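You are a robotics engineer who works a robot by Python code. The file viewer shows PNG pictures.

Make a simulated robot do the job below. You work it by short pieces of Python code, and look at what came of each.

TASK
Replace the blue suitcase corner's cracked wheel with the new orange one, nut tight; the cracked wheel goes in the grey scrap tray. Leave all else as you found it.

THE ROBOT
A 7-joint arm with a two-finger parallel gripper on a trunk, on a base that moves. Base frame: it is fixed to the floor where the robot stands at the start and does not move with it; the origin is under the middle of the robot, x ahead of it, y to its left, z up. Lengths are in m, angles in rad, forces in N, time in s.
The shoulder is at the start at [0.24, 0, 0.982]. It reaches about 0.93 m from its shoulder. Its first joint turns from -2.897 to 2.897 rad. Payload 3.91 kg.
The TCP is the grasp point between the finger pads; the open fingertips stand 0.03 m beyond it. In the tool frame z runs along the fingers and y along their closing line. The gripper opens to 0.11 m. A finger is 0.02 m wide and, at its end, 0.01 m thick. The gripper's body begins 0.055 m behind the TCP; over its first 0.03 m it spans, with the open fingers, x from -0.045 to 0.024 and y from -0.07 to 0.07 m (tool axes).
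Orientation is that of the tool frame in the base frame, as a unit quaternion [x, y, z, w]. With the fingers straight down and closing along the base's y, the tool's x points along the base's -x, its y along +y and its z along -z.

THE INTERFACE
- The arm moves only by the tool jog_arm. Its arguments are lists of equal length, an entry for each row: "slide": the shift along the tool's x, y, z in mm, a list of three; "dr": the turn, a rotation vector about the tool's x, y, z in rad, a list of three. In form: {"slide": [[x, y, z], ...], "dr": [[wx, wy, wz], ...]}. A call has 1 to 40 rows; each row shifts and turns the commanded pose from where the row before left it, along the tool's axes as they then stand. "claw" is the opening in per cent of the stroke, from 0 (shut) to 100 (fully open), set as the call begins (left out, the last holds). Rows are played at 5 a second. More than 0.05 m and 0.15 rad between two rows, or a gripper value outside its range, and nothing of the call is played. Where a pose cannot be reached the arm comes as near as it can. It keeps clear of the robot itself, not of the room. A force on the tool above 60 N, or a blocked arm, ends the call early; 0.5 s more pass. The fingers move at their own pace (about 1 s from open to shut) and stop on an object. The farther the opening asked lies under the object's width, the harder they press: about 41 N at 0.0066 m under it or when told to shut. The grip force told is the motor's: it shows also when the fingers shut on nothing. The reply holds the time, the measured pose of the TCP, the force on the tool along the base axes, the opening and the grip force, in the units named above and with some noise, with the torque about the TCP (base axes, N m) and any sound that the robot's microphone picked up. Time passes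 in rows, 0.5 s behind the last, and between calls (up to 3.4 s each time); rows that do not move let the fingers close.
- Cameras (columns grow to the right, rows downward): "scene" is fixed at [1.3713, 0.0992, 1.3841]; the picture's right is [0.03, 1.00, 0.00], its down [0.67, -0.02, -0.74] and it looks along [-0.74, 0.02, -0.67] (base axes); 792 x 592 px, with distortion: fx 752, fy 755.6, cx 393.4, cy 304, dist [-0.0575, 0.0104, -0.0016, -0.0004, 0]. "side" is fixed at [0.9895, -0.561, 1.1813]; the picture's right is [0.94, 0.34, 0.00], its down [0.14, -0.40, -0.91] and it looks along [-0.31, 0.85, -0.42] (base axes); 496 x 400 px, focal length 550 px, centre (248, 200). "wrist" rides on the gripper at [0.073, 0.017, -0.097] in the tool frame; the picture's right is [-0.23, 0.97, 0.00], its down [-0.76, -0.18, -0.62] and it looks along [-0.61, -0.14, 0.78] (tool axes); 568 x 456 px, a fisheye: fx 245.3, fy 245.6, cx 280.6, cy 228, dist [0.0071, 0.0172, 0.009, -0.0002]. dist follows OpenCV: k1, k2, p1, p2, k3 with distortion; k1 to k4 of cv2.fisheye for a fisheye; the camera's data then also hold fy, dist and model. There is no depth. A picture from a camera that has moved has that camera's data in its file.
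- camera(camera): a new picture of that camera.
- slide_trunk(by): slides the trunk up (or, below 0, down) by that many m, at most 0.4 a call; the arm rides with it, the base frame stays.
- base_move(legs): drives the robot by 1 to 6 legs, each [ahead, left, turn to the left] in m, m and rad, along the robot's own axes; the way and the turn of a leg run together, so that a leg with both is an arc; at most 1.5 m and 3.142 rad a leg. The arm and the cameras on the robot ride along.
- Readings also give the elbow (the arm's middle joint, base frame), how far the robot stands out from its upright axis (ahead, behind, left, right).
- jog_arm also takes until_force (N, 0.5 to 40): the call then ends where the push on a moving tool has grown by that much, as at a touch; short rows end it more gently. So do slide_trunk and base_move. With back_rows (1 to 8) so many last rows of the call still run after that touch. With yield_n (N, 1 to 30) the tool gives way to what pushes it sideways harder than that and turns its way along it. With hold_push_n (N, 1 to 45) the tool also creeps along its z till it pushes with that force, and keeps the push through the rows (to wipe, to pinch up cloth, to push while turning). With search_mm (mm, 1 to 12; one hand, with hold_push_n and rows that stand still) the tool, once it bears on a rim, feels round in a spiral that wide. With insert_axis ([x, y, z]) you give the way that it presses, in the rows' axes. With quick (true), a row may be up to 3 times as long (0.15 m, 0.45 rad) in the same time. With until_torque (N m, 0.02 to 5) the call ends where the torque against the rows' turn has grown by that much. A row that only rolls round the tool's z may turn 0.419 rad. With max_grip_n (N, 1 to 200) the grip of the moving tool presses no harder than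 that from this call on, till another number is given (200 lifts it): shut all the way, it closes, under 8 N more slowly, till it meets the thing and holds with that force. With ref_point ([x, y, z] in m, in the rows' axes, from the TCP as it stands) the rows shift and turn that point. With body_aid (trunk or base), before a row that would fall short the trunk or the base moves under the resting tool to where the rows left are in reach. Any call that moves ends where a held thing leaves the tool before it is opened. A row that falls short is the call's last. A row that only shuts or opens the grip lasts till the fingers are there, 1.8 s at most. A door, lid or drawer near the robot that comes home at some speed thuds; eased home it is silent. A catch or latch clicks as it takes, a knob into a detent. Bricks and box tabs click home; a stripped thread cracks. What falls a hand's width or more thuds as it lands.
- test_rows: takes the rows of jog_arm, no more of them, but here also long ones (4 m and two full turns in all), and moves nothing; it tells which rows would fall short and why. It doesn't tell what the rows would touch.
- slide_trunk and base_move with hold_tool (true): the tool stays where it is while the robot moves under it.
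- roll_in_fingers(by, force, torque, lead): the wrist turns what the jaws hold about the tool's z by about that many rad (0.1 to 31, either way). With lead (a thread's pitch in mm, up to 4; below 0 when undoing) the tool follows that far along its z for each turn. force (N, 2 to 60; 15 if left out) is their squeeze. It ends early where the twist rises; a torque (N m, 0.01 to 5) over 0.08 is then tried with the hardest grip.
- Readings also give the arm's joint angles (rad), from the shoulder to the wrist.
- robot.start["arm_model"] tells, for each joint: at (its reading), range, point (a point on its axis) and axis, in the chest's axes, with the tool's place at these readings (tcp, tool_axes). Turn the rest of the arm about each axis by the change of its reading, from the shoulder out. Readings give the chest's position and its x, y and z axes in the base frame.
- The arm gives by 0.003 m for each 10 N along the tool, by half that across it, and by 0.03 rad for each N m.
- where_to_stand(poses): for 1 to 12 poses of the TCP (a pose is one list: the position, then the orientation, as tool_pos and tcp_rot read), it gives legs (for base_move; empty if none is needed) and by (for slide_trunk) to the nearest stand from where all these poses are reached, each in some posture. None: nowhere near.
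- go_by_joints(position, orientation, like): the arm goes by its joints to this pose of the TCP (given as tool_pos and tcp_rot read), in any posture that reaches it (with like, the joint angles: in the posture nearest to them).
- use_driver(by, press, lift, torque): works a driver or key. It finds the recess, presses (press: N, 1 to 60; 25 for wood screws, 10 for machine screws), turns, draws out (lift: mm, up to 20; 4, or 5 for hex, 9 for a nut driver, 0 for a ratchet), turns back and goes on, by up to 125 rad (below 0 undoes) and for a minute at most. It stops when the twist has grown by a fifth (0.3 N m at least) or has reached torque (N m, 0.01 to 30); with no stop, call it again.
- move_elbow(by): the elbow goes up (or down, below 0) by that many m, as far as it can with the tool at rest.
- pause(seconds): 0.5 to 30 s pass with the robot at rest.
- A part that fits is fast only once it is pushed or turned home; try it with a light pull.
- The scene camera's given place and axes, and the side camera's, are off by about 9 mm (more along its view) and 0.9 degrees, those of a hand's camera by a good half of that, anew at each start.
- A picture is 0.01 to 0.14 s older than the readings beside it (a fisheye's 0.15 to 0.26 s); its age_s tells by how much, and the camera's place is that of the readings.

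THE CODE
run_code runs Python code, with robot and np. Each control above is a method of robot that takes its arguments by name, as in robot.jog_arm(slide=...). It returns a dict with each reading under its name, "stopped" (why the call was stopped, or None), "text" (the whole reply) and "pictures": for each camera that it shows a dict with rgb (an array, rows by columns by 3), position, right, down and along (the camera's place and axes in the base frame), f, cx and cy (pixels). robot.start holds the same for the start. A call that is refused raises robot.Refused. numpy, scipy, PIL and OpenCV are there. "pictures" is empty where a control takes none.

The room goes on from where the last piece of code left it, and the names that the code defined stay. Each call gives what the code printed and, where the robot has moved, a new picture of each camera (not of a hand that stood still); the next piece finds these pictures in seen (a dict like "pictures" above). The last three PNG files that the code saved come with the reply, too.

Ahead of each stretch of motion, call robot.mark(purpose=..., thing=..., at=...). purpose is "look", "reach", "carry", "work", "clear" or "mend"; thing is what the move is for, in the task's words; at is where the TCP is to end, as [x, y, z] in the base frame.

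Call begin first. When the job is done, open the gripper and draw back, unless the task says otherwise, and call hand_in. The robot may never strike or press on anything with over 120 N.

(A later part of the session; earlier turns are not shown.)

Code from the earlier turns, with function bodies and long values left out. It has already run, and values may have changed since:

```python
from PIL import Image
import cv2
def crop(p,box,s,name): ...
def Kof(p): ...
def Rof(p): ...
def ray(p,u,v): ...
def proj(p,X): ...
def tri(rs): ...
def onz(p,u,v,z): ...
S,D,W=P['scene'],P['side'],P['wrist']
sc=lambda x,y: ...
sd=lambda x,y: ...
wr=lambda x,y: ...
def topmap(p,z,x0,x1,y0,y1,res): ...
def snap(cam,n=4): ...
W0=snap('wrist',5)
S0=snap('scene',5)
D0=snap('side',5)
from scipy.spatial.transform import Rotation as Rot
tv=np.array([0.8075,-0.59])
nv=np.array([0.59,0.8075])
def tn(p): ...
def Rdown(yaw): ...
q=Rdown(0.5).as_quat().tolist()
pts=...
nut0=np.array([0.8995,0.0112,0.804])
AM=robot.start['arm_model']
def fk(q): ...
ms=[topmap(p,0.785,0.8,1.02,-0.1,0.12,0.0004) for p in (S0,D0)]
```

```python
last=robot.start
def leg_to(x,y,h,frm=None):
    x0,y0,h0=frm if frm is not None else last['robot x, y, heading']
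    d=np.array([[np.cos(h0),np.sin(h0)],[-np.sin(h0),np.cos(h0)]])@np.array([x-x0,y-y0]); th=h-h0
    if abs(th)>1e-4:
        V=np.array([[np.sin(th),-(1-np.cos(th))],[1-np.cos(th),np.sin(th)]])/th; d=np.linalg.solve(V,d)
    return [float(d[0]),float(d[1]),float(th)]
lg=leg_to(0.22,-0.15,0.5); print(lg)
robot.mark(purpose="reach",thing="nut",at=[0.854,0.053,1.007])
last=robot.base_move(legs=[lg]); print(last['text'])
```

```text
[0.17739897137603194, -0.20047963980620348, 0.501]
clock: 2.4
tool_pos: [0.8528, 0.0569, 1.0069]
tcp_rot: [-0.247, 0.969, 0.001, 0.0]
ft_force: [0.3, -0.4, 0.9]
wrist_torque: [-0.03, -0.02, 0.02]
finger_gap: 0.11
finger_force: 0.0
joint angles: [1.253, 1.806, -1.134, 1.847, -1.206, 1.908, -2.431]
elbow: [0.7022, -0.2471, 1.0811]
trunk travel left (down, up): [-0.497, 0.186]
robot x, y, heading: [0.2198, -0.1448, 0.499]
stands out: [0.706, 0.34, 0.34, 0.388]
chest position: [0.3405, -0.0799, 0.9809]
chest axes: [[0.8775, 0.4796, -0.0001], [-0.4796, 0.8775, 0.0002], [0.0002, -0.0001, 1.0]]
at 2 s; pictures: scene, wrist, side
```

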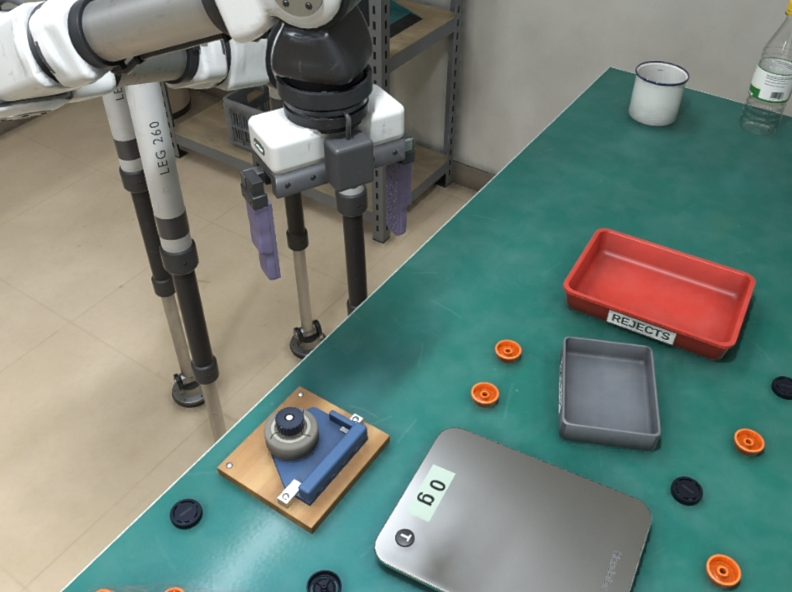

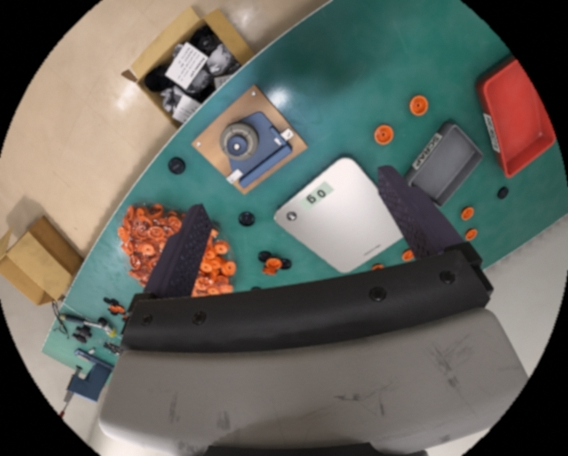

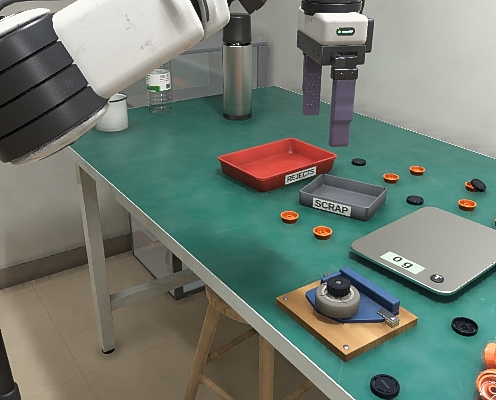

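```python
W1=snap('wrist',6); S1=snap('scene',4); D1=snap('side',4); st1=last
def tnmap(p,z,t0,t1,n0,n1,res):
    ts=np.arange(t0,t1,res); ns=np.arange(n1,n0,-res); T,N=np.meshgrid(ts,ns)
    XY=T[...,None]*tv+N[...,None]*nv
    uv=proj(p,np.concatenate([XY.reshape(-1,2),np.full((T.size,1),z)],1)).astype(np.float32).reshape(*T.shape,2)
    return cv2.remap(p['rgb'],uv[...,0],uv[...,1],cv2.INTER_CUBIC)
Image.fromarray(tnmap(W1,0.755,0.2,1.8,0.35,1.3,0.0015)).save('m.png')
crop(W1,(20,180,310,420),4,'a.png')
crop(W1,(170,70,330,210),6,'b.png')
```

```text
at 2 s; pictures: m.png, a.png, b.png
```

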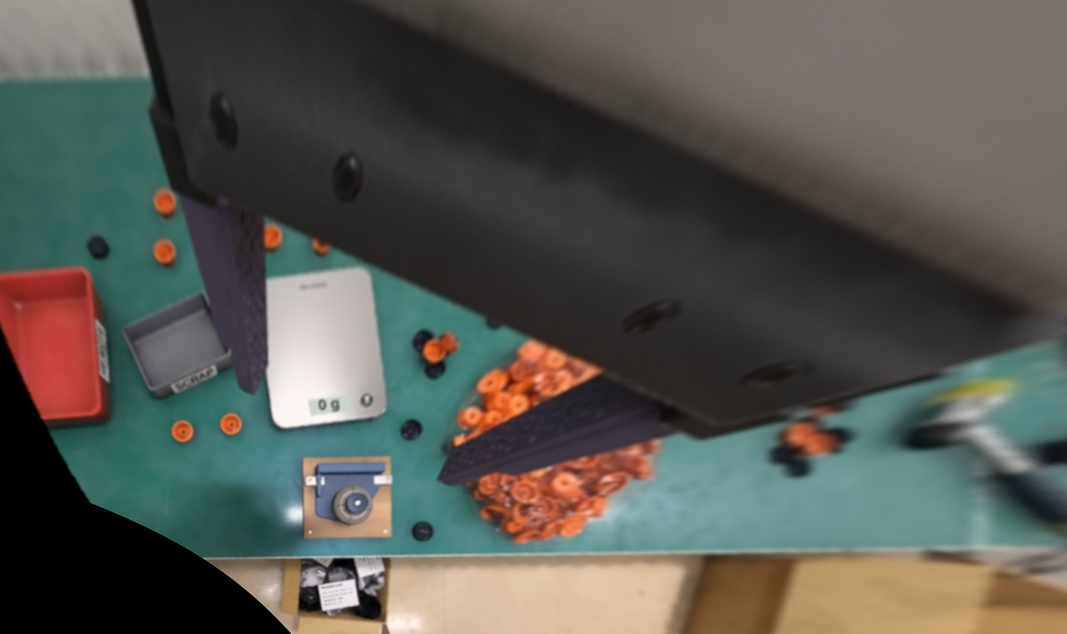

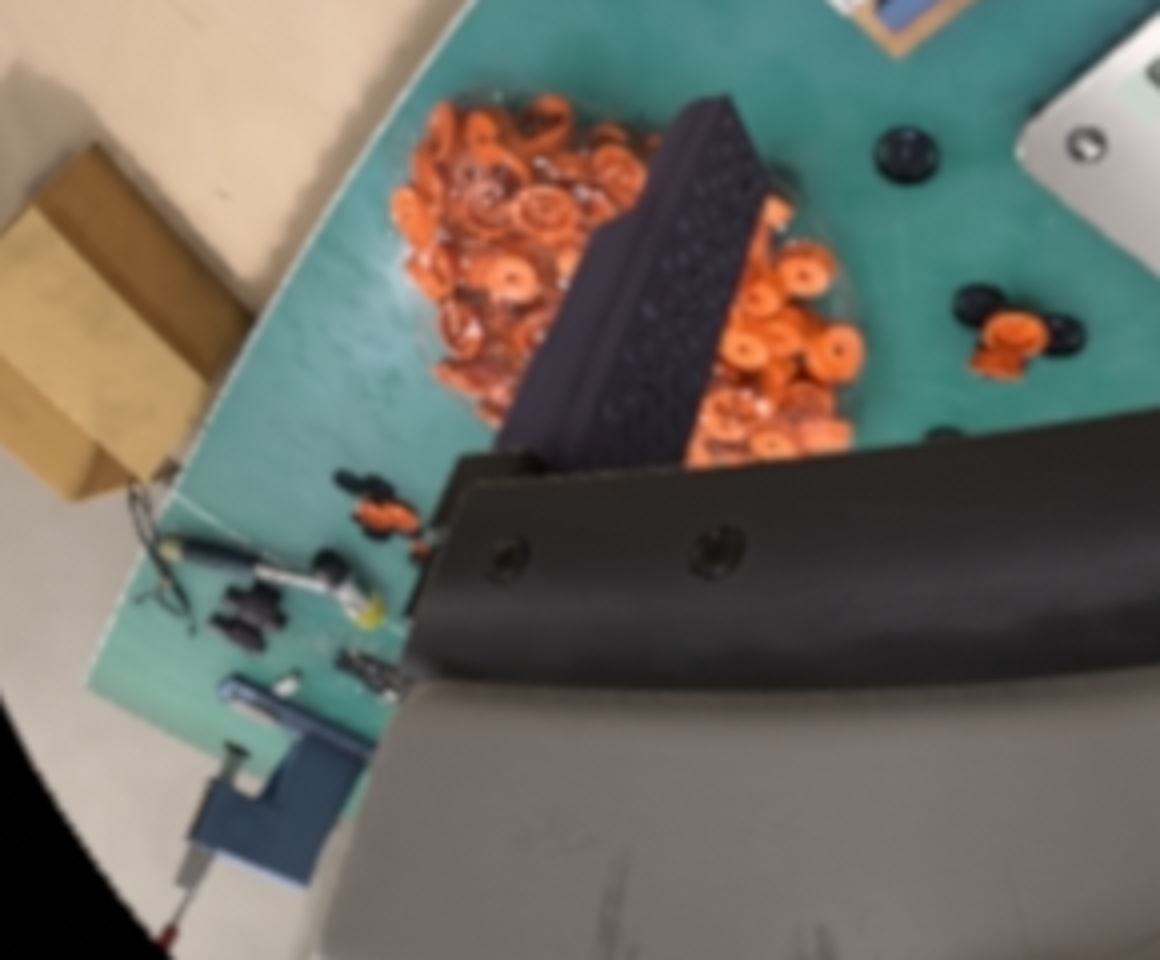

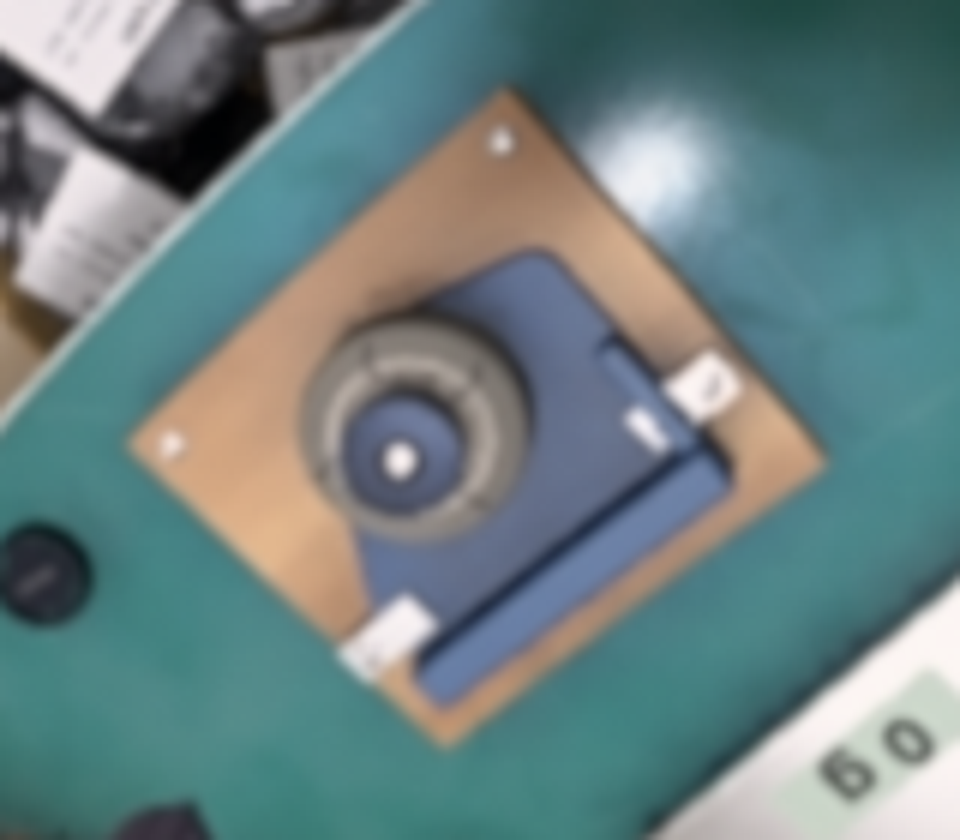

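```python
a=Image.fromarray(S0['rgb']).crop((150,0,480,200)).resize((990,600),Image.BICUBIC)
a.save('a.png')
crop(W1,(380,30,568,290),3.6,'b.png')
crop(D1,(0,150,300,400),3.6,'c.png')
```

```text
at 2 s; pictures: a.png, b.png, c.png
```

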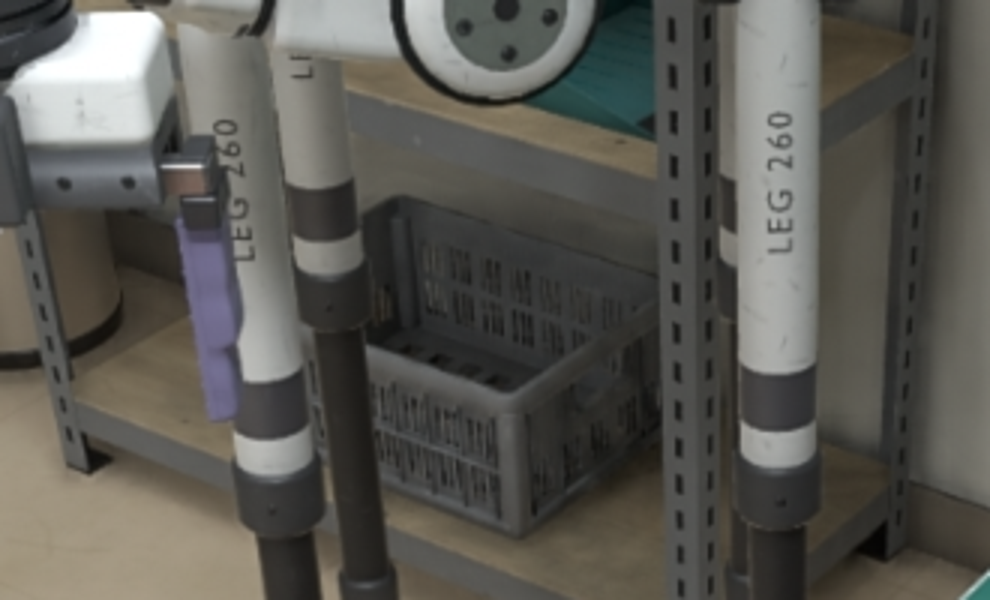

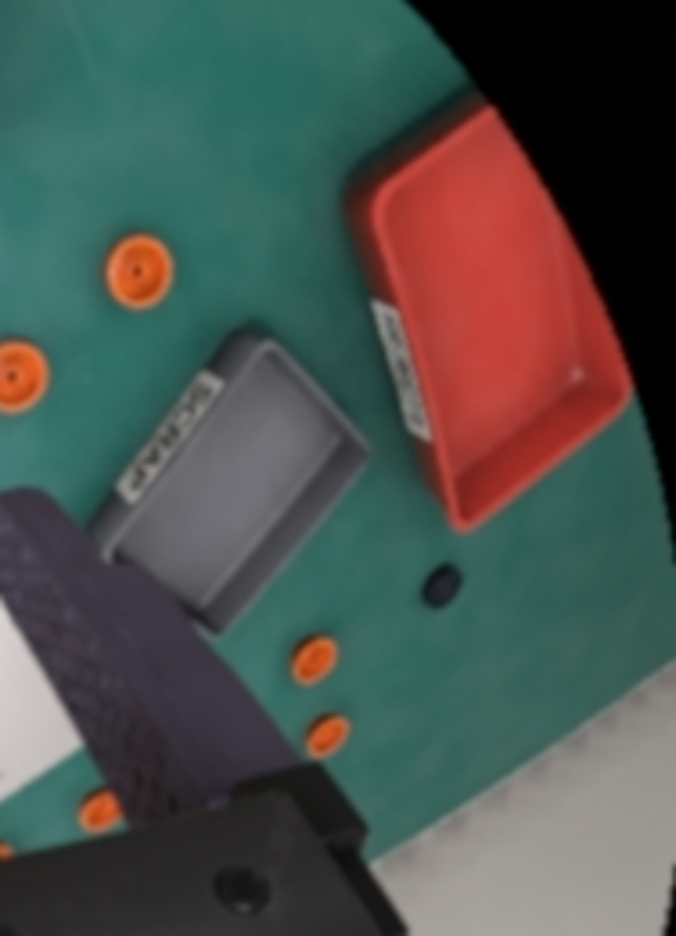

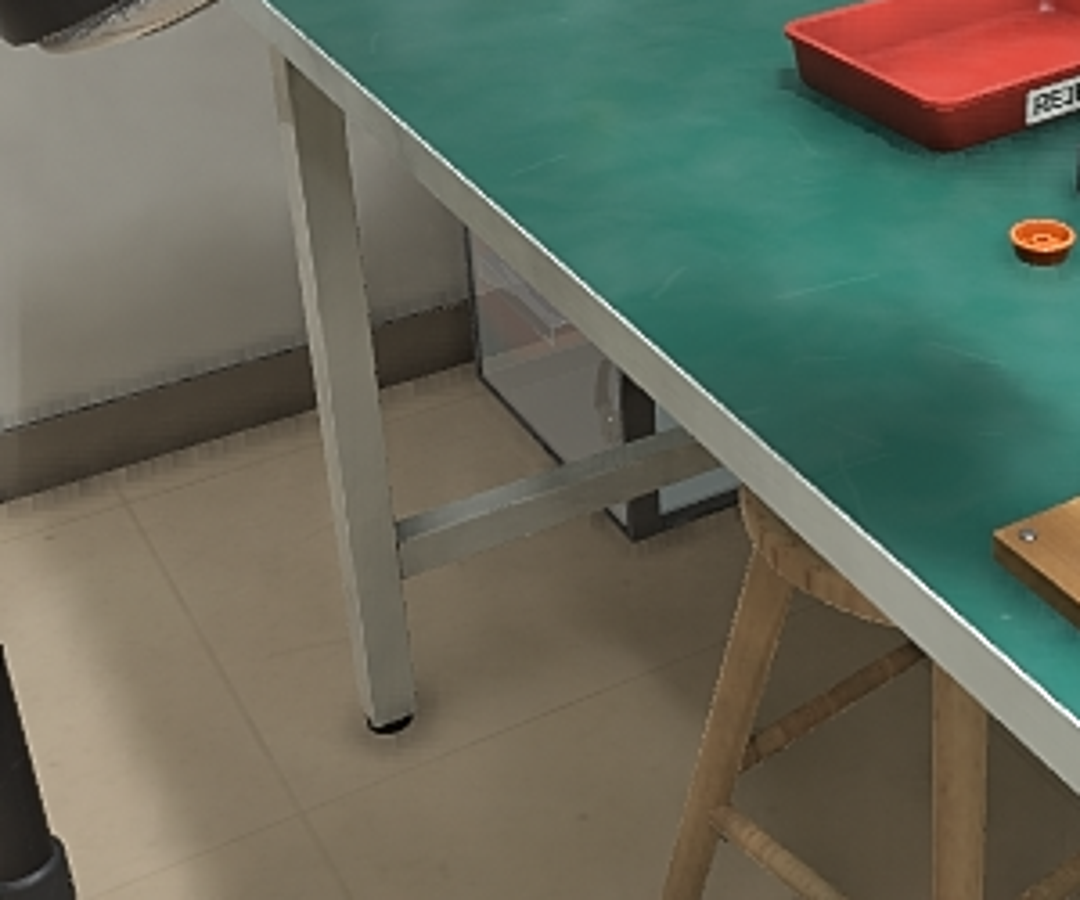

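```python
def pose(r=None):
    r=r or last
    return np.array(r['tool_pos'],float),Rot.from_quat(r['tcp_rot'])
def yaw_of(R):
    y=R.as_matrix()[:,1]; return float(np.arctan2(-y[0],y[1]))
def rows_from(poses,p0,R0):
    sl=[];dr=[]
    for p,R in poses:
        sl.append((R0.inv().apply(p-p0)*1000).tolist()); dr.append((R0.inv()*R).as_rotvec().tolist()); p0,R0=p,R
    return sl,dr
def prof(n):
    w=np.ones(n)
    if n>=3: w[0]=w[-1]=0.5
    if n>=6: w[0]=w[-1]=0.35; w[1]=w[-2]=0.75
    return np.cumsum(w)/w.sum()
def path(p0,R0,ctrl,R1,step=0.04,astep=0.14,rv=None):
    # Bezier curve through control points, even speed with soft ends
    C=[np.array(p0,float)]+[np.array(c,float) for c in ctrl]
    from math import comb
    u=np.linspace(0,1,300); m=len(C)-1
    B=sum(np.outer(comb(m,i)*u**i*(1-u)**(m-i),C[i]) for i in range(m+1))
    s=np.r_[0,np.cumsum(np.linalg.norm(np.diff(B,axis=0),axis=1))]; L=s[-1]
    if rv is None: rv=(R1*R0.inv()).as_rotvec()
    A=np.linalg.norm(rv); n=1
    while True:
        f=prof(n); d=np.diff(np.r_[0,f]).max()
        if d*L<=step and d*A<=astep: break
        n+=1
    return [(np.array([np.interp(x*L,s,B[:,k]) for k in range(3)]) if L>1e-9 else B[-1],Rot.from_rotvec(rv*x)*R0) for x in f]
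def go(ctrl,R1,step=0.04,astep=0.14,test=False,frm=None,rv=None,show=True,**kw):
    global last,cmd
    p0,R0=frm if frm is not None else pose()
    if np.ndim(ctrl)==1: ctrl=[ctrl]
    ps=path(p0,R0,ctrl,R1,step,astep,rv); sl,dr=rows_from(ps,p0,R0)
    if test: print(len(sl),robot.test_rows(slide=sl,dr=dr)['text']); return
    last=robot.jog_arm(slide=sl,dr=dr,**kw); cmd=ps[-1]
    if show: print(last['text'])
    return last
print(last['tcp_rot'],last['tool_pos'])
w1=lambda x,y:(170+x/6-.5,70+y/6-.5)
print(tri([ray(S,*sc(447,237)),ray(D,*sd(393,211)),ray(W1,*w1(400,459))]))
go([[0.8995,0.011,0.95],[0.8995,0.011,0.865]],Rdown(-1.1),test=True)
```

```text
[-0.247, 0.969, 0.001, 0.0] [0.8528, 0.0569, 1.0069]
(array([0.899 , 0.0115, 0.8042]), [0.0006, 0.0021, 0.0017])
14 every row is in reach
at 2 s; pictures: scene, wrist, side
```

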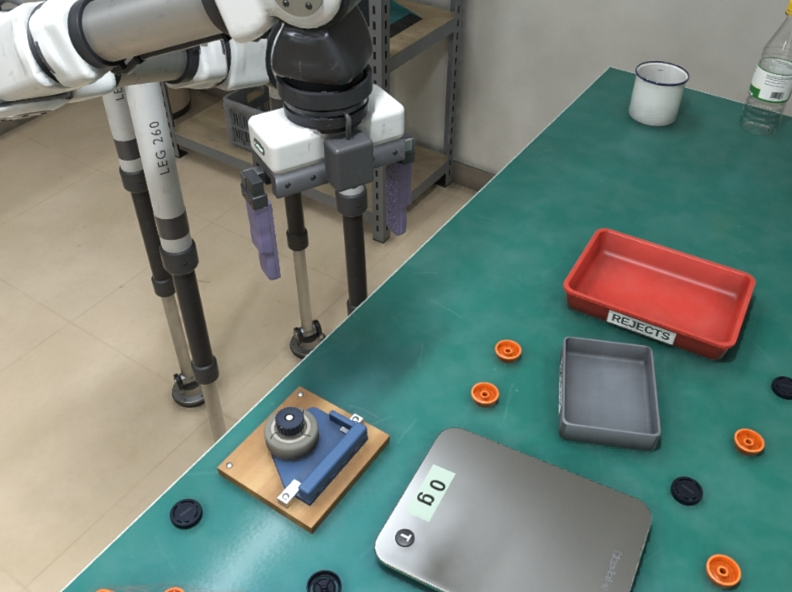

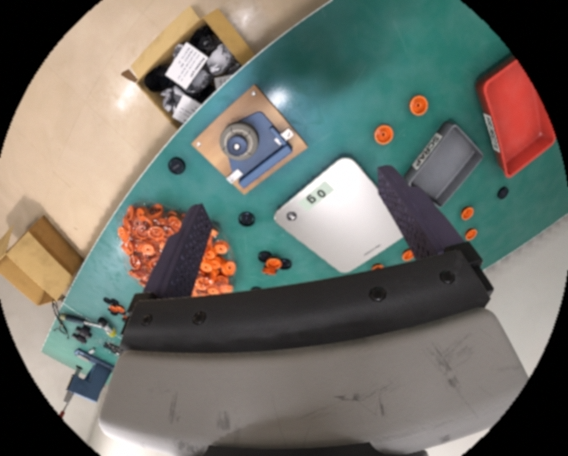

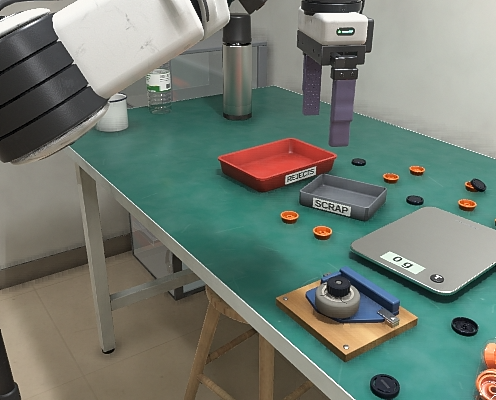

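```python
robot.mark(purpose="reach",thing="nut",at=[0.8995,0.011,0.865])
go([[0.8995,0.011,0.95],[0.8995,0.011,0.865]],Rdown(-1.1),claw=42)
W2=snap('wrist',6); S2=snap('scene',4); D2=snap('side',4); st2=last
crop(W2,(150,30,420,300),4,'a.png'); crop(S2,(200,320,410,550),4,'b.png'); crop(D2,(260,200,430,380),5,'c.png')
```

```text
clock: 5.6
tool_pos: [0.8994, 0.0117, 0.8646]
tcp_rot: [0.524, 0.852, -0.003, -0.001]
ft_force: [0.6, 0.1, -0.1]
wrist_torque: [-0.01, -0.03, -0.01]
finger_gap: 0.0468
finger_force: 0.0
joint angles: [1.368, 1.808, -1.515, 1.88, -1.328, 1.555, -1.023]
elbow: [0.6828, -0.2763, 1.0674]
joints allow a turn about the tool's z of: [2.094, -1.92]
trunk travel left (down, up): [-0.497, 0.186]
robot x, y, heading: [0.2202, -0.145, 0.499]
stands out: [0.731, 0.34, 0.34, 0.408]
chest position: [0.3408, -0.08, 0.9807]
chest axes: [[0.8773, 0.4799, -0.0001], [-0.4799, 0.8773, 0.0], [0.0001, 0.0, 1.0]]
at 6 s; pictures: scene, wrist, side, a.png, b.png, c.png
```

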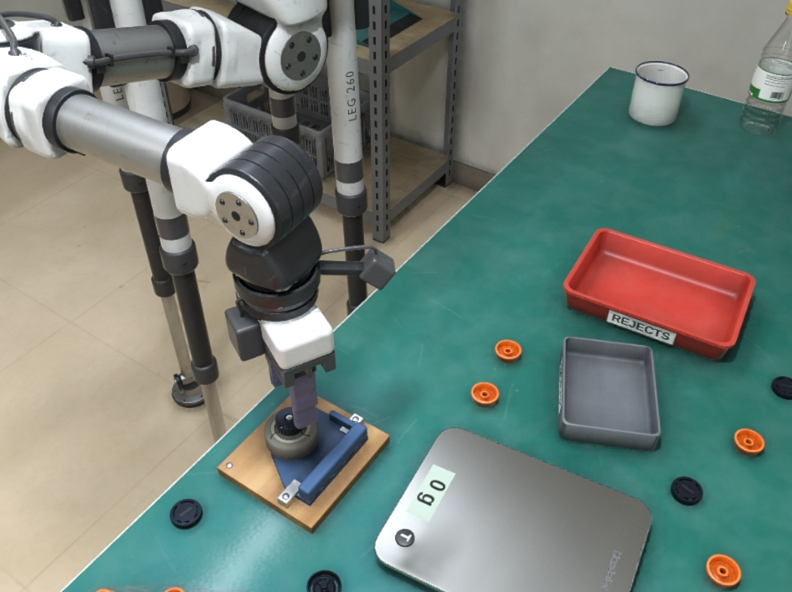

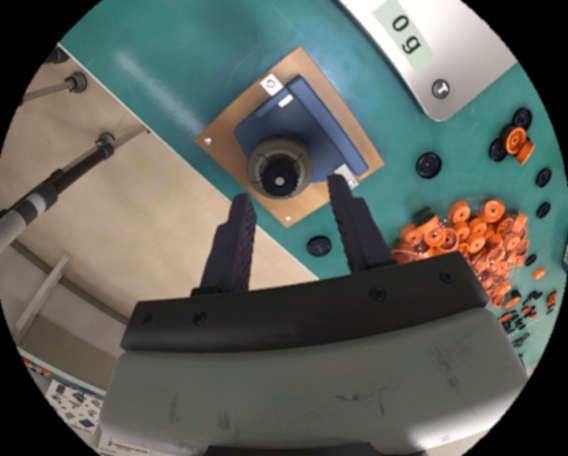

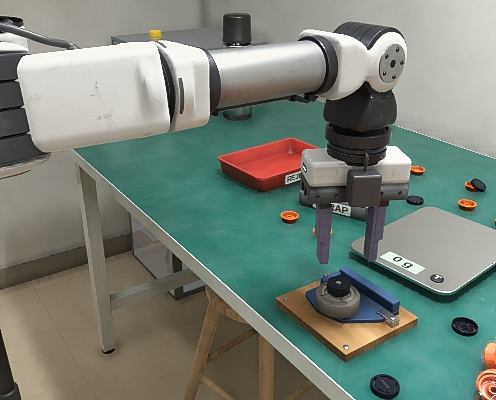

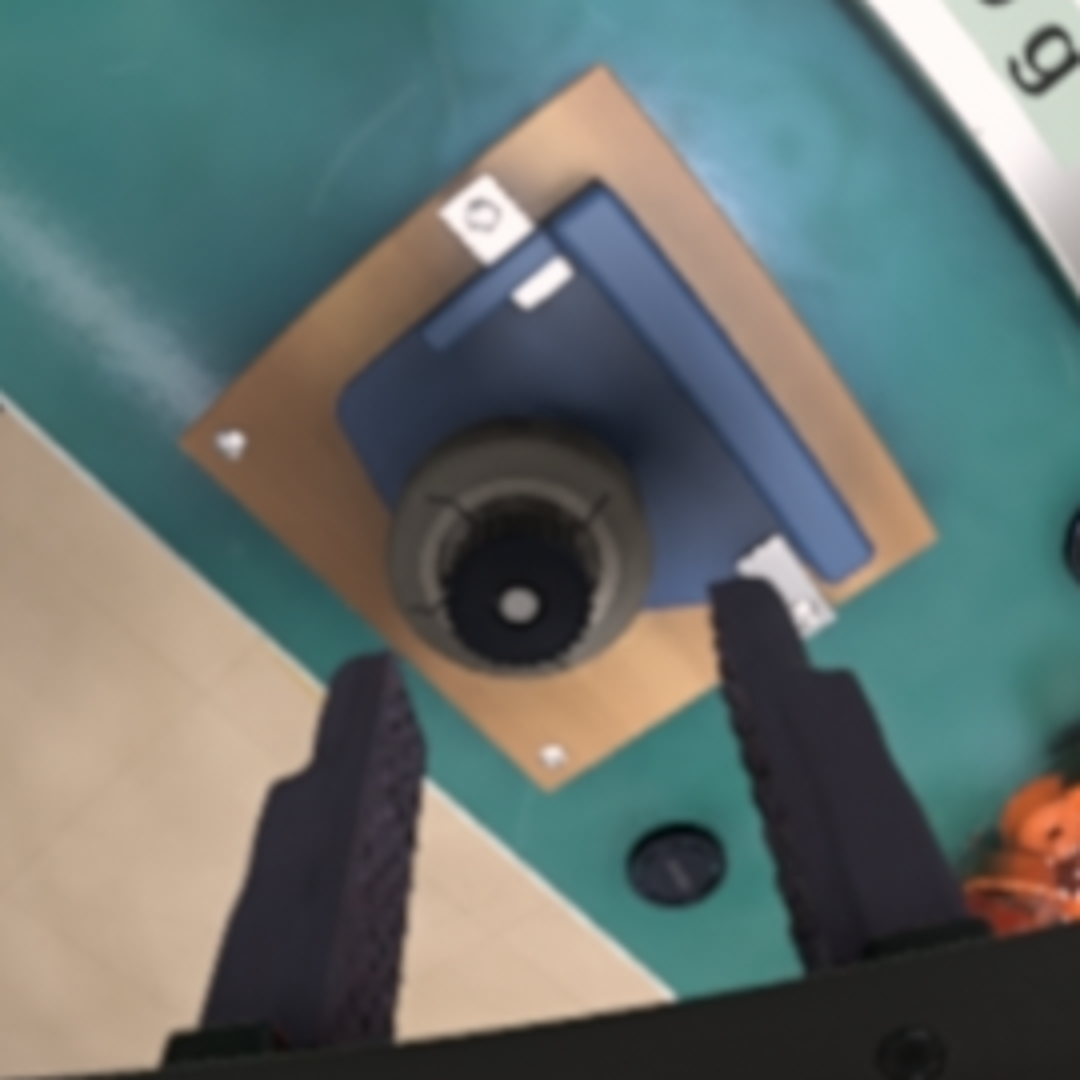

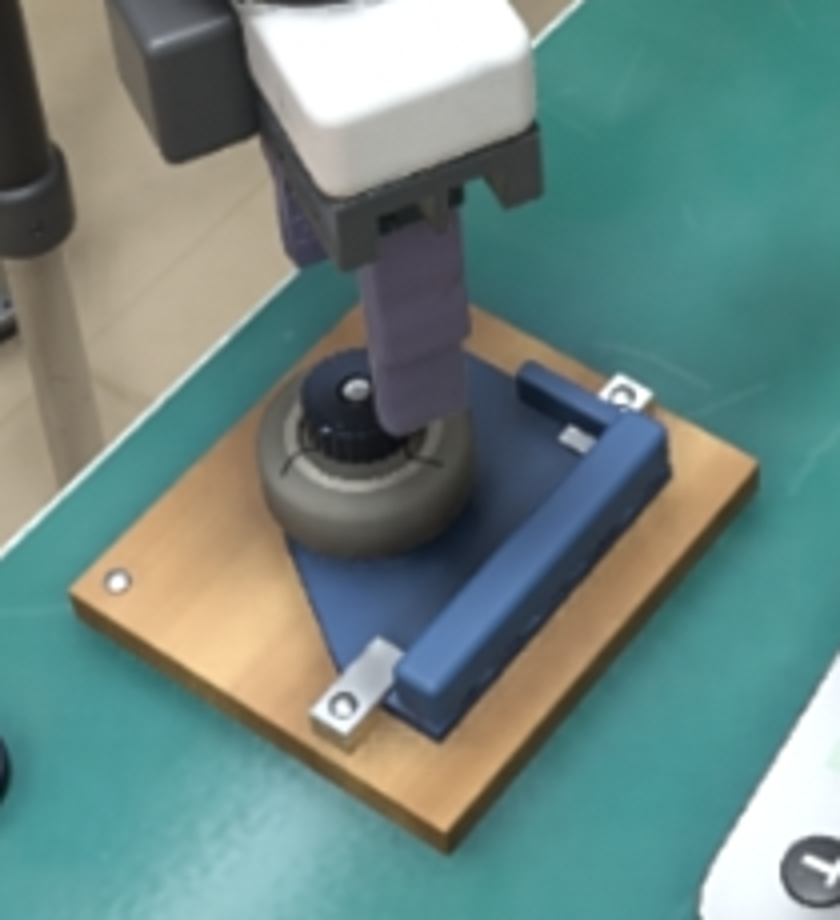

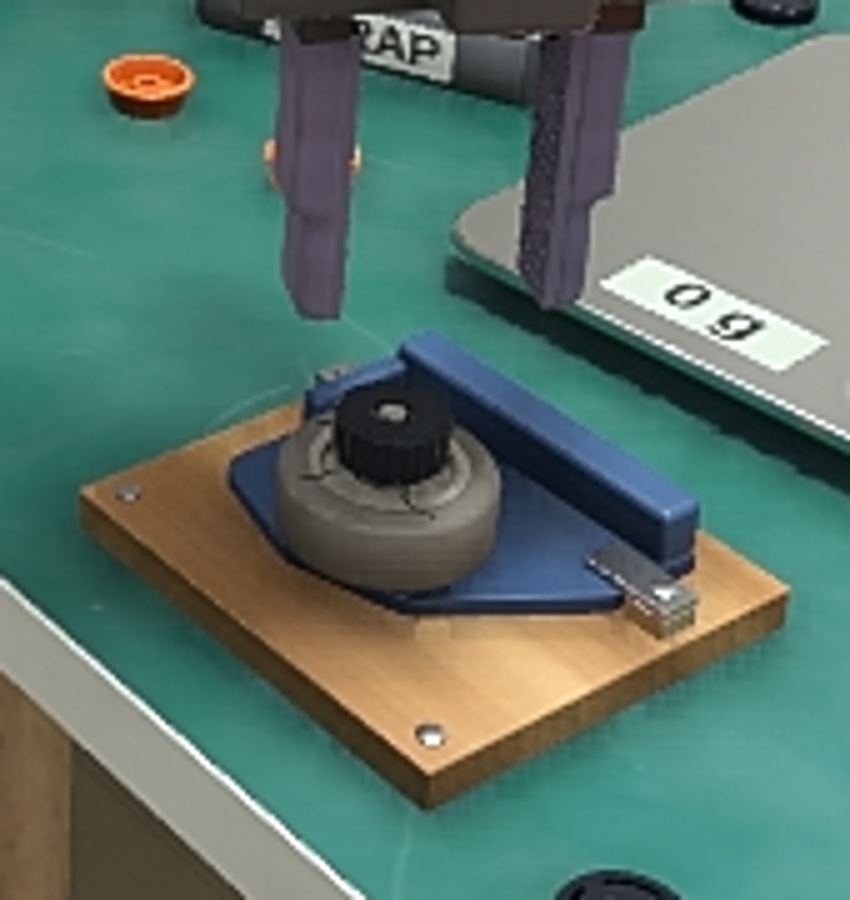

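```python
from scipy.optimize import least_squares
w2=lambda x,y:(150+x/4-.5,30+y/4-.5); s2=lambda x,y:(200+x/4-.5,320+y/4-.5); d2=lambda x,y:(260+x/5-.5,200+y/5-.5)
# nominal camera in tool
def cam_in_tool(p,st):
    t,R=pose(st); return R.inv().apply(p['position']-t),(R.inv()*Rot.from_matrix(Rof(p)))
cs=[cam_in_tool(p,s) for p,s in ((W,robot.start),(st2['pictures']['wrist'],st2))] if 'wrist' in st2['pictures'] else [cam_in_tool(W,robot.start)]
cs+= [cam_in_tool(p,s) for p,s in ((W0,robot.start),(W1,st1),(W2,st2))]
for c in cs: print(c[0],c[1].as_rotvec())
ct=np.mean([c[0] for c in cs],0); cR=Rot.from_quat([c[1].as_quat() for c in cs]).mean()
def tool_of(p):
    R=Rot.from_matrix(Rof(p))*cR.inv(); return p['position']-R.apply(ct),R
def fix(p,x):
    q=dict(p); R=Rot.from_matrix(Rof(p)); q['position']=p['position']+R.apply(x[:3]); M=(R*Rot.from_rotvec(x[3:6])).as_matrix()
    q['right'],q['down'],q['along']=M.T; return q
obs={'nut':[('S',S,sc(447,237)),('D',D,sd(393,211)),('W',W0,wr(262,503)),('W',W1,w1(400,459)),('W',W2,w2(519,604))],
'screw1':[('S',S,sc(146,477)),('D',D,sd(430,535)),('W',W0,wr(114,505)),('W',W1,w1(172,443)),('W',W2,w2(553,755))],
'screw2':[('S',S,sc(503,122)),('D',D,sd(127,293)),('W',W0,wr(242,327)),('W',W1,w1(501,141)),('W',W2,w2(231,442))],
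'c1':[('S',S,sc(86,489)),('D',D,sd(428,577)),('W',W1,w1(126,443)),('W',W2,w2(549,793))],
'c2':[('S',S,sc(560,795)),('D',D,sd(790,388)),('W',W1,w1(445,750)),('W',W2,w2(939,538))],
'c3':[('S',S,sc(950,326)),('W',W1,w1(829,464)),('W',W2,w2(603,64))],
'c4':[('S',S,sc(499,80)),('D',D,sd(79,291)),('W',W1,w1(508,88)),('W',W2,w2(180,441))],
'cap1':[('S',S,(508,348)),('D',D,(289.2,215)),('W',W1,(380+139/3.6-.5,30+271/3.6-.5))],
'blk':[('S',S,(40+511/3.5-.5,480+112/3.5-.5)),('D',D,sd(626,720)),('W',W1,w1(36,578)),('W',W2,w2(677,874))],
'T':[('S',S,(404.5,537)),('D',D,sd(886,189)),('W',W1,(20+1086/4-.5,180+146/4-.5)),('W',W2,(441,89))]}
g=0.0468
fobs=[('W',W2,W2,(0.01,-g/2,0.03),w2(392,650)),('W',W2,W2,(0.01,g/2,0.03),w2(710,582)),('W',W2,W2,(-0.01,-g/2,0.03),w2(428,748)),
('W',W1,W1,(0.01,-.055,0.03),(20+728/4-.5,180+92/4-.5)),('W',W1,W1,(-0.01,-.055,0.03),(20+772/4-.5,180+183/4-.5)),('W',W0,W0,(0.01,.055,0.03),wr(232,187)),
('D',D2,W2,(-0.01,-g/2-.005,0.03),d2(321,320)),('D',D2,W2,(-0.01,g/2+.005,0.03),d2(561,307)),('S',S2,W2,(0,g/2+.009,0.03),s2(430,422)),
('S',S1,W1,(-0.01,-.06,0.03),(275,278)),('S',S1,W1,(-0.01,.06,0.03),(402,234)),('S',S0,W0,(-0.01,-.06,0.03),(110.5,141.5)),('D',D1,W1,(0,-.064,0.03),(342,146)),('D',D0,W0,(0,.055,0.03),(40+355/4.5-.5,637/4.5-.5))]
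names=list(obs)
X0=np.array([tri([ray(p,*uv) for _,p,uv in obs[k]])[0] for k in names])
def resid(x):
    C={'S':x[:6],'D':x[6:12],'W':x[12:18]}; X=x[18:].reshape(-1,3); r=[]
    for k,Xk in zip(names,X):
        for c,p,uv in obs[k]: r+=list((proj(fix(p,C[c]),Xk)[0]-uv)/0.5)
    for c,p,w,pt,uv in fobs:
        t,R=tool_of(w); r+=list((proj(fix(p,C[c]),t+R.apply(pt))[0]-uv)/1.0)
    r+=list(x[:18]/np.array([.006]*3+[.01]*3+[.006]*3+[.01]*3+[.0035]*3+[.006]*3))
    return np.array(r)
sol=least_squares(resid,np.r_[np.zeros(18),X0.ravel()],x_scale=0.001,loss='soft_l1')
CAL={'scene':sol.x[:6],'side':sol.x[6:12],'wrist':sol.x[12:18]}; print(CAL)
PT=dict(zip(names,sol.x[18:].reshape(-1,3))); print(PT); print(np.round(sol.fun,1))
print(np.sqrt(np.diag(np.linalg.inv(sol.jac.T@sol.jac)))[12:21])
crop(W2,(0,240,160,456),5,'a.png');crop(W2,(440,80,568,400),3.4,'b.png')
```

```text
[ 0.0724  0.0176 -0.0969] [-0.4789 -0.6012  1.7234]
[ 0.0724  0.0176 -0.0969] [-0.4789 -0.6012  1.7234]
[ 0.0724  0.0187 -0.0971] [-0.4769 -0.6067  1.7216]
[ 0.0724  0.0184 -0.0964] [-0.4812 -0.5996  1.7259]
{'scene': array([-0.0099, -0.0057,  0.0065, -0.0071,  0.0039, -0.0002]), 'side': array([-0.0075,  0.001 ,  0.0058, -0.0069, -0.0001, -0.0093]), 'wrist': array([-0.0068, -0.0011, -0.005 ,  0.0016,  0.0026,  0.0062])}
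{'nut': array([0.8953, 0.0052, 0.8028]), 'screw1': array([ 0.9197, -0.0572,  0.76  ]), 'screw2': array([0.829 , 0.0089, 0.7592]), 'c1': array([ 0.9217, -0.0697,  0.759 ]), 'c2': array([0.9925, 0.0276, 0.7599]), 'c3': array([0.888 , 0.1035, 0.7609]), 'c4': array([0.8167, 0.007 , 0.7583]), 'cap1': array([0.7653, 0.2443, 0.7563]), 'blk': array([ 0.9684, -0.0939,  0.7544]), 'T': array([1.0094, 0.1132, 0.7691])}
[ 1.   0.2  0.5  0.1 -1.1  0.3  1.1 -0.5 -0.3  0.9  0.9 -0.2 -0.1  0.1
 -1.6 -0.4  0.4 -0.5  1.   1.2  1.   0.2  1.   0.4 -0.5  0.3  1.9 -0.3
 -0.7  1.8 -0.4  0.1 -0.1 -0.3  0.4 -1.4  0.7  0.1 -0.7 -0.6  0.3  0.3
 -0.4 -0.5  1.  -1.2  0.   0.2 -0.7  2.  -0.7 -0.3  0.4  0.9  1.1  0.1
  1.1 -0.3 -1.2  1.6 -0.2  0.4 -1.  -0.2  0.2  0.6 -0.   0.2 -1.  -0.1
 -0.2 -0.4  2.7  0.1 -0.5 -0.1  0.1  0.1 -1.   0.8 -0.  -1.6  0.3 -1.2
 -3.3 -0.   0.5  0.   0.3 -0.7  0.9  0.3 -3.2 -0.3  0.4 -0.2 -0.8 -0.1
  0.1 -1.2  0.2  0.2 -2.1 -0.7 -3.8 -0.9 -2.5 -0.5 -0.  -0.1 -1.6 -0.9
  1.1 -0.7  0.4 -0.  -1.2  0.2  1.  -0.7 -0.  -0.9 -1.9 -0.3 -1.4  0.3
  0.4  1. ]
[0.0007 0.0005 0.0008 0.0023 0.0024 0.0022 0.0004 0.0005 0.0008]
at 6 s; pictures: a.png, b.png
```

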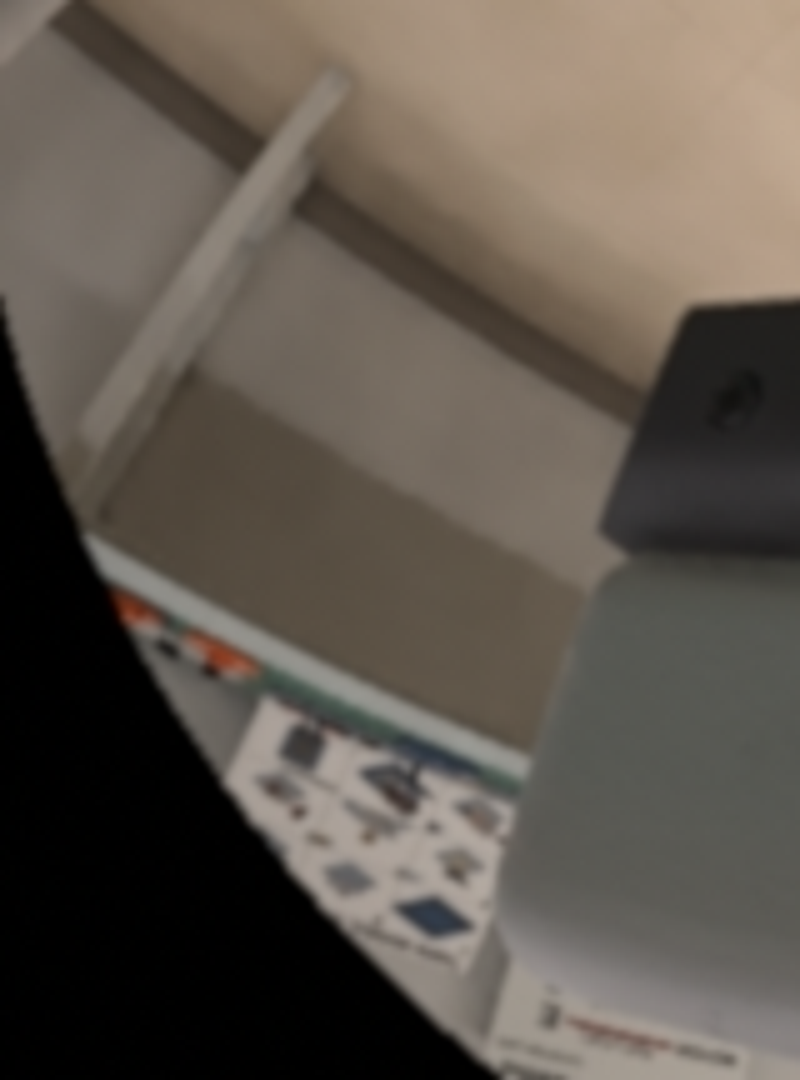

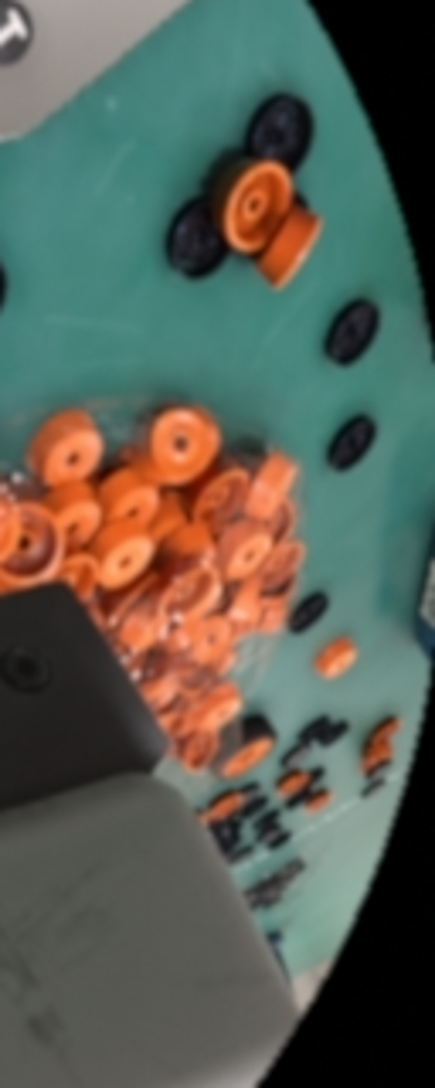

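```python
def F(p):
    m=p.get('model'); return fix(p,CAL['wrist' if m=='fisheye' else 'scene' if m=='radial' else 'side'])
def circ(c,r,z,n=60):
    a=np.linspace(0,2*np.pi,n,endpoint=False); return np.stack([c[0]+r*np.cos(a),c[1]+r*np.sin(a),np.full(n,z)],1)
def over(p,sets,half,s,name=None,center=None,gamma=0.7):
    q=F(p); c=proj(q,center if center is not None else np.vstack(sets).mean(0))[0]
    x0,y0=int(c[0]-half),int(c[1]-half)
    im=Image.fromarray(((p['rgb']/255.)**gamma*255).astype(np.uint8)).crop((x0,y0,x0+2*half,y0+2*half)).resize((2*half*s,2*half*s),Image.BICUBIC); im=np.array(im)
    cols=[(255,0,0),(0,255,0),(255,255,0),(0,255,255),(255,0,255),(255,255,255)]
    for i,X in enumerate(sets):
        for u,v in proj(q,X): cv2.circle(im,(int((u-x0+.5)*s),int((v-y0+.5)*s)),2,cols[i%6],-1)
    if name: Image.fromarray(im).save(name)
    return im
N=PT['nut']
sets=[circ(N,.014,.802),circ(N,.014,.788),circ(N,.0185,.786),circ(N,.026,.781),circ(N,.026,.769)]
over(S1,sets,40,11,'a.png'); over(D1,sets,36,12,'b.png'); over(W2,sets,44,10,'c.png');
for a,b,c in [(sc(553,329),None,w2(609,496)),(sc(352,345),sd(435,317),None),(sc(518,198),None,w2(428,499)),(None,sd(302,279),w2(408,611))]:
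    rs=[ray(F(p),*uv) for p,uv in ((S,a),(D,b),(W2,c)) if uv]
    X,e=tri(rs); print(X,e,np.linalg.norm((X-N)[:2]))
```

```text
[0.908  0.0252 0.7895] [0.0002, 0.0002] 0.02368864648719432
[ 0.9102 -0.0143  0.7887] [0.0, 0.0] 0.024482664894705155
[0.8749 0.0166 0.7894] [0.0002, 0.0002] 0.0233794396420054
[ 0.8761 -0.0087  0.7875] [0.0006, 0.0006] 0.023653955710428887
at 6 s; pictures: a.png, b.png, c.png
```

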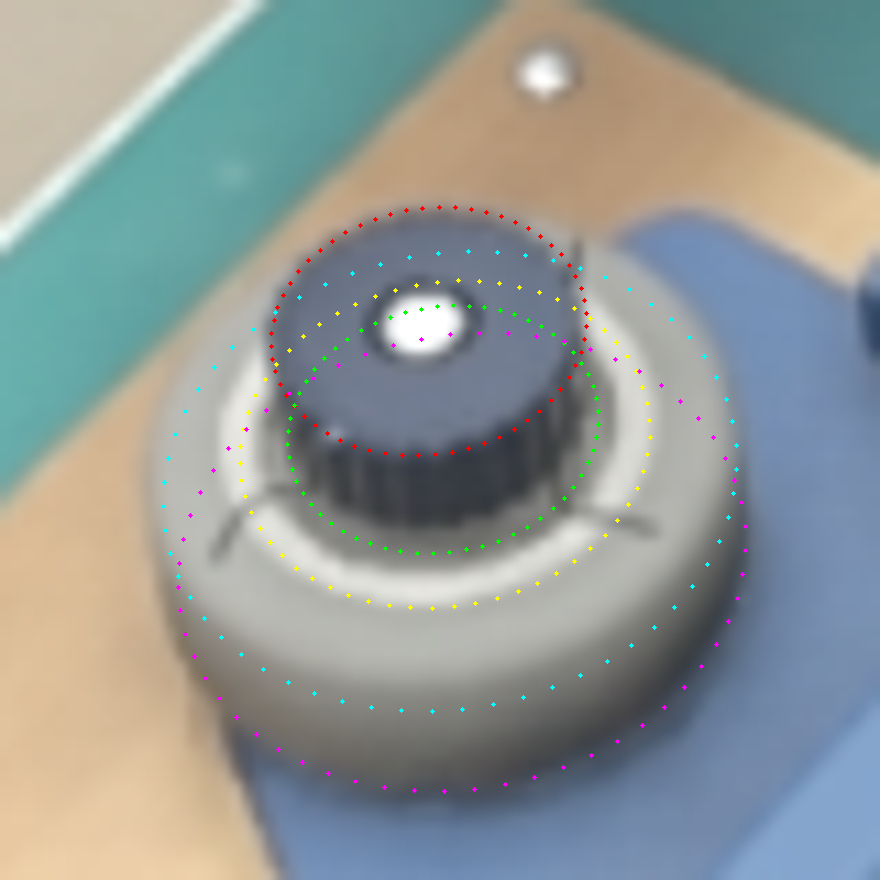

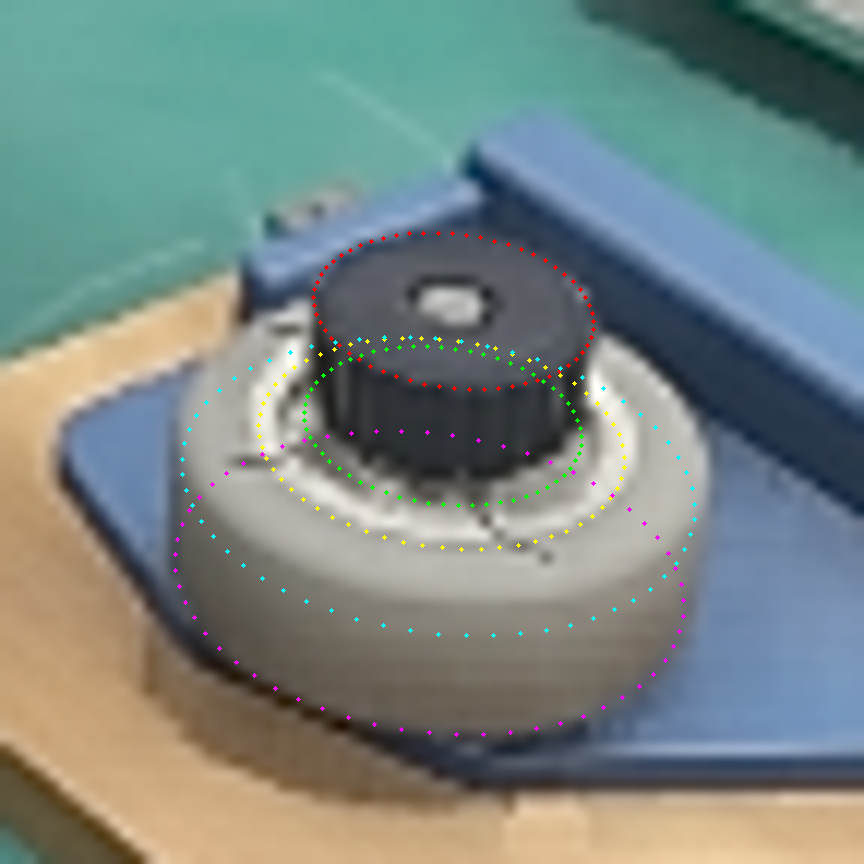

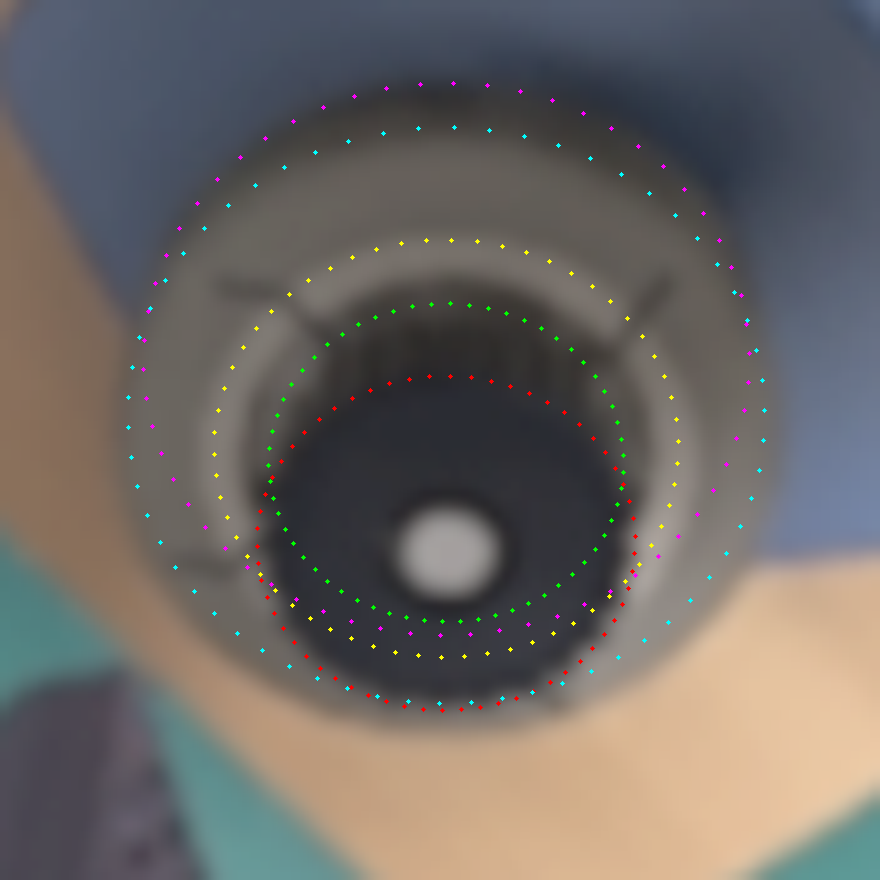

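```python
AX=np.array([0.8953,0.0052])
robot.mark(purpose="reach",thing="nut",at=[*AX,0.8218])
go([[*AX,0.845],[*AX,0.8218]],Rdown(-1.1),step=0.012,until_force=6)
W3=snap('wrist',5); S3=snap('scene',4); D3=snap('side',4); st3=last
def fingers(w,g):
    t,R=tool_of(w); return np.array([t+R.apply((x,s*(g/2+dy),0.03)) for x in(-.01,.01) for s in(-1,1) for dy in (0,.01)])
sets=[circ(AX,.014,.802),circ(AX,.004,.8028,16),fingers(W3,last['finger_gap'])]
over(S3,sets,44,10,'a.png'); over(D3,sets,44,10,'b.png'); over(W3,sets,80,6,'c.png'); print(tool_of(W3)[0])
```

```text
clock: 7.8
tool_pos: [0.8961, 0.0046, 0.8214]
tcp_rot: [0.521, 0.854, 0.003, 0.002]
ft_force: [0.5, -0.7, 0.0]
wrist_torque: [-0.01, 0.0, 0.03]
finger_gap: 0.0468
finger_force: 0.1
joint angles: [1.395, 1.756, -1.58, 1.927, -1.405, 1.492, -1.021]
elbow: [0.6779, -0.2819, 1.0476]
joints allow a turn about the tool's z of: [3.316, -1.92]
trunk travel left (down, up): [-0.497, 0.186]
robot x, y, heading: [0.2202, -0.145, 0.499]
stands out: [0.723, 0.34, 0.34, 0.414]
chest position: [0.3407, -0.0801, 0.9807]
chest axes: [[0.8774, 0.4798, 0.0002], [-0.4798, 0.8774, 0.0001], [-0.0001, -0.0001, 1.0]]
[0.8945 0.0062 0.822 ]
at 8 s; pictures: scene, wrist, side, a.png, b.png, c.png
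```

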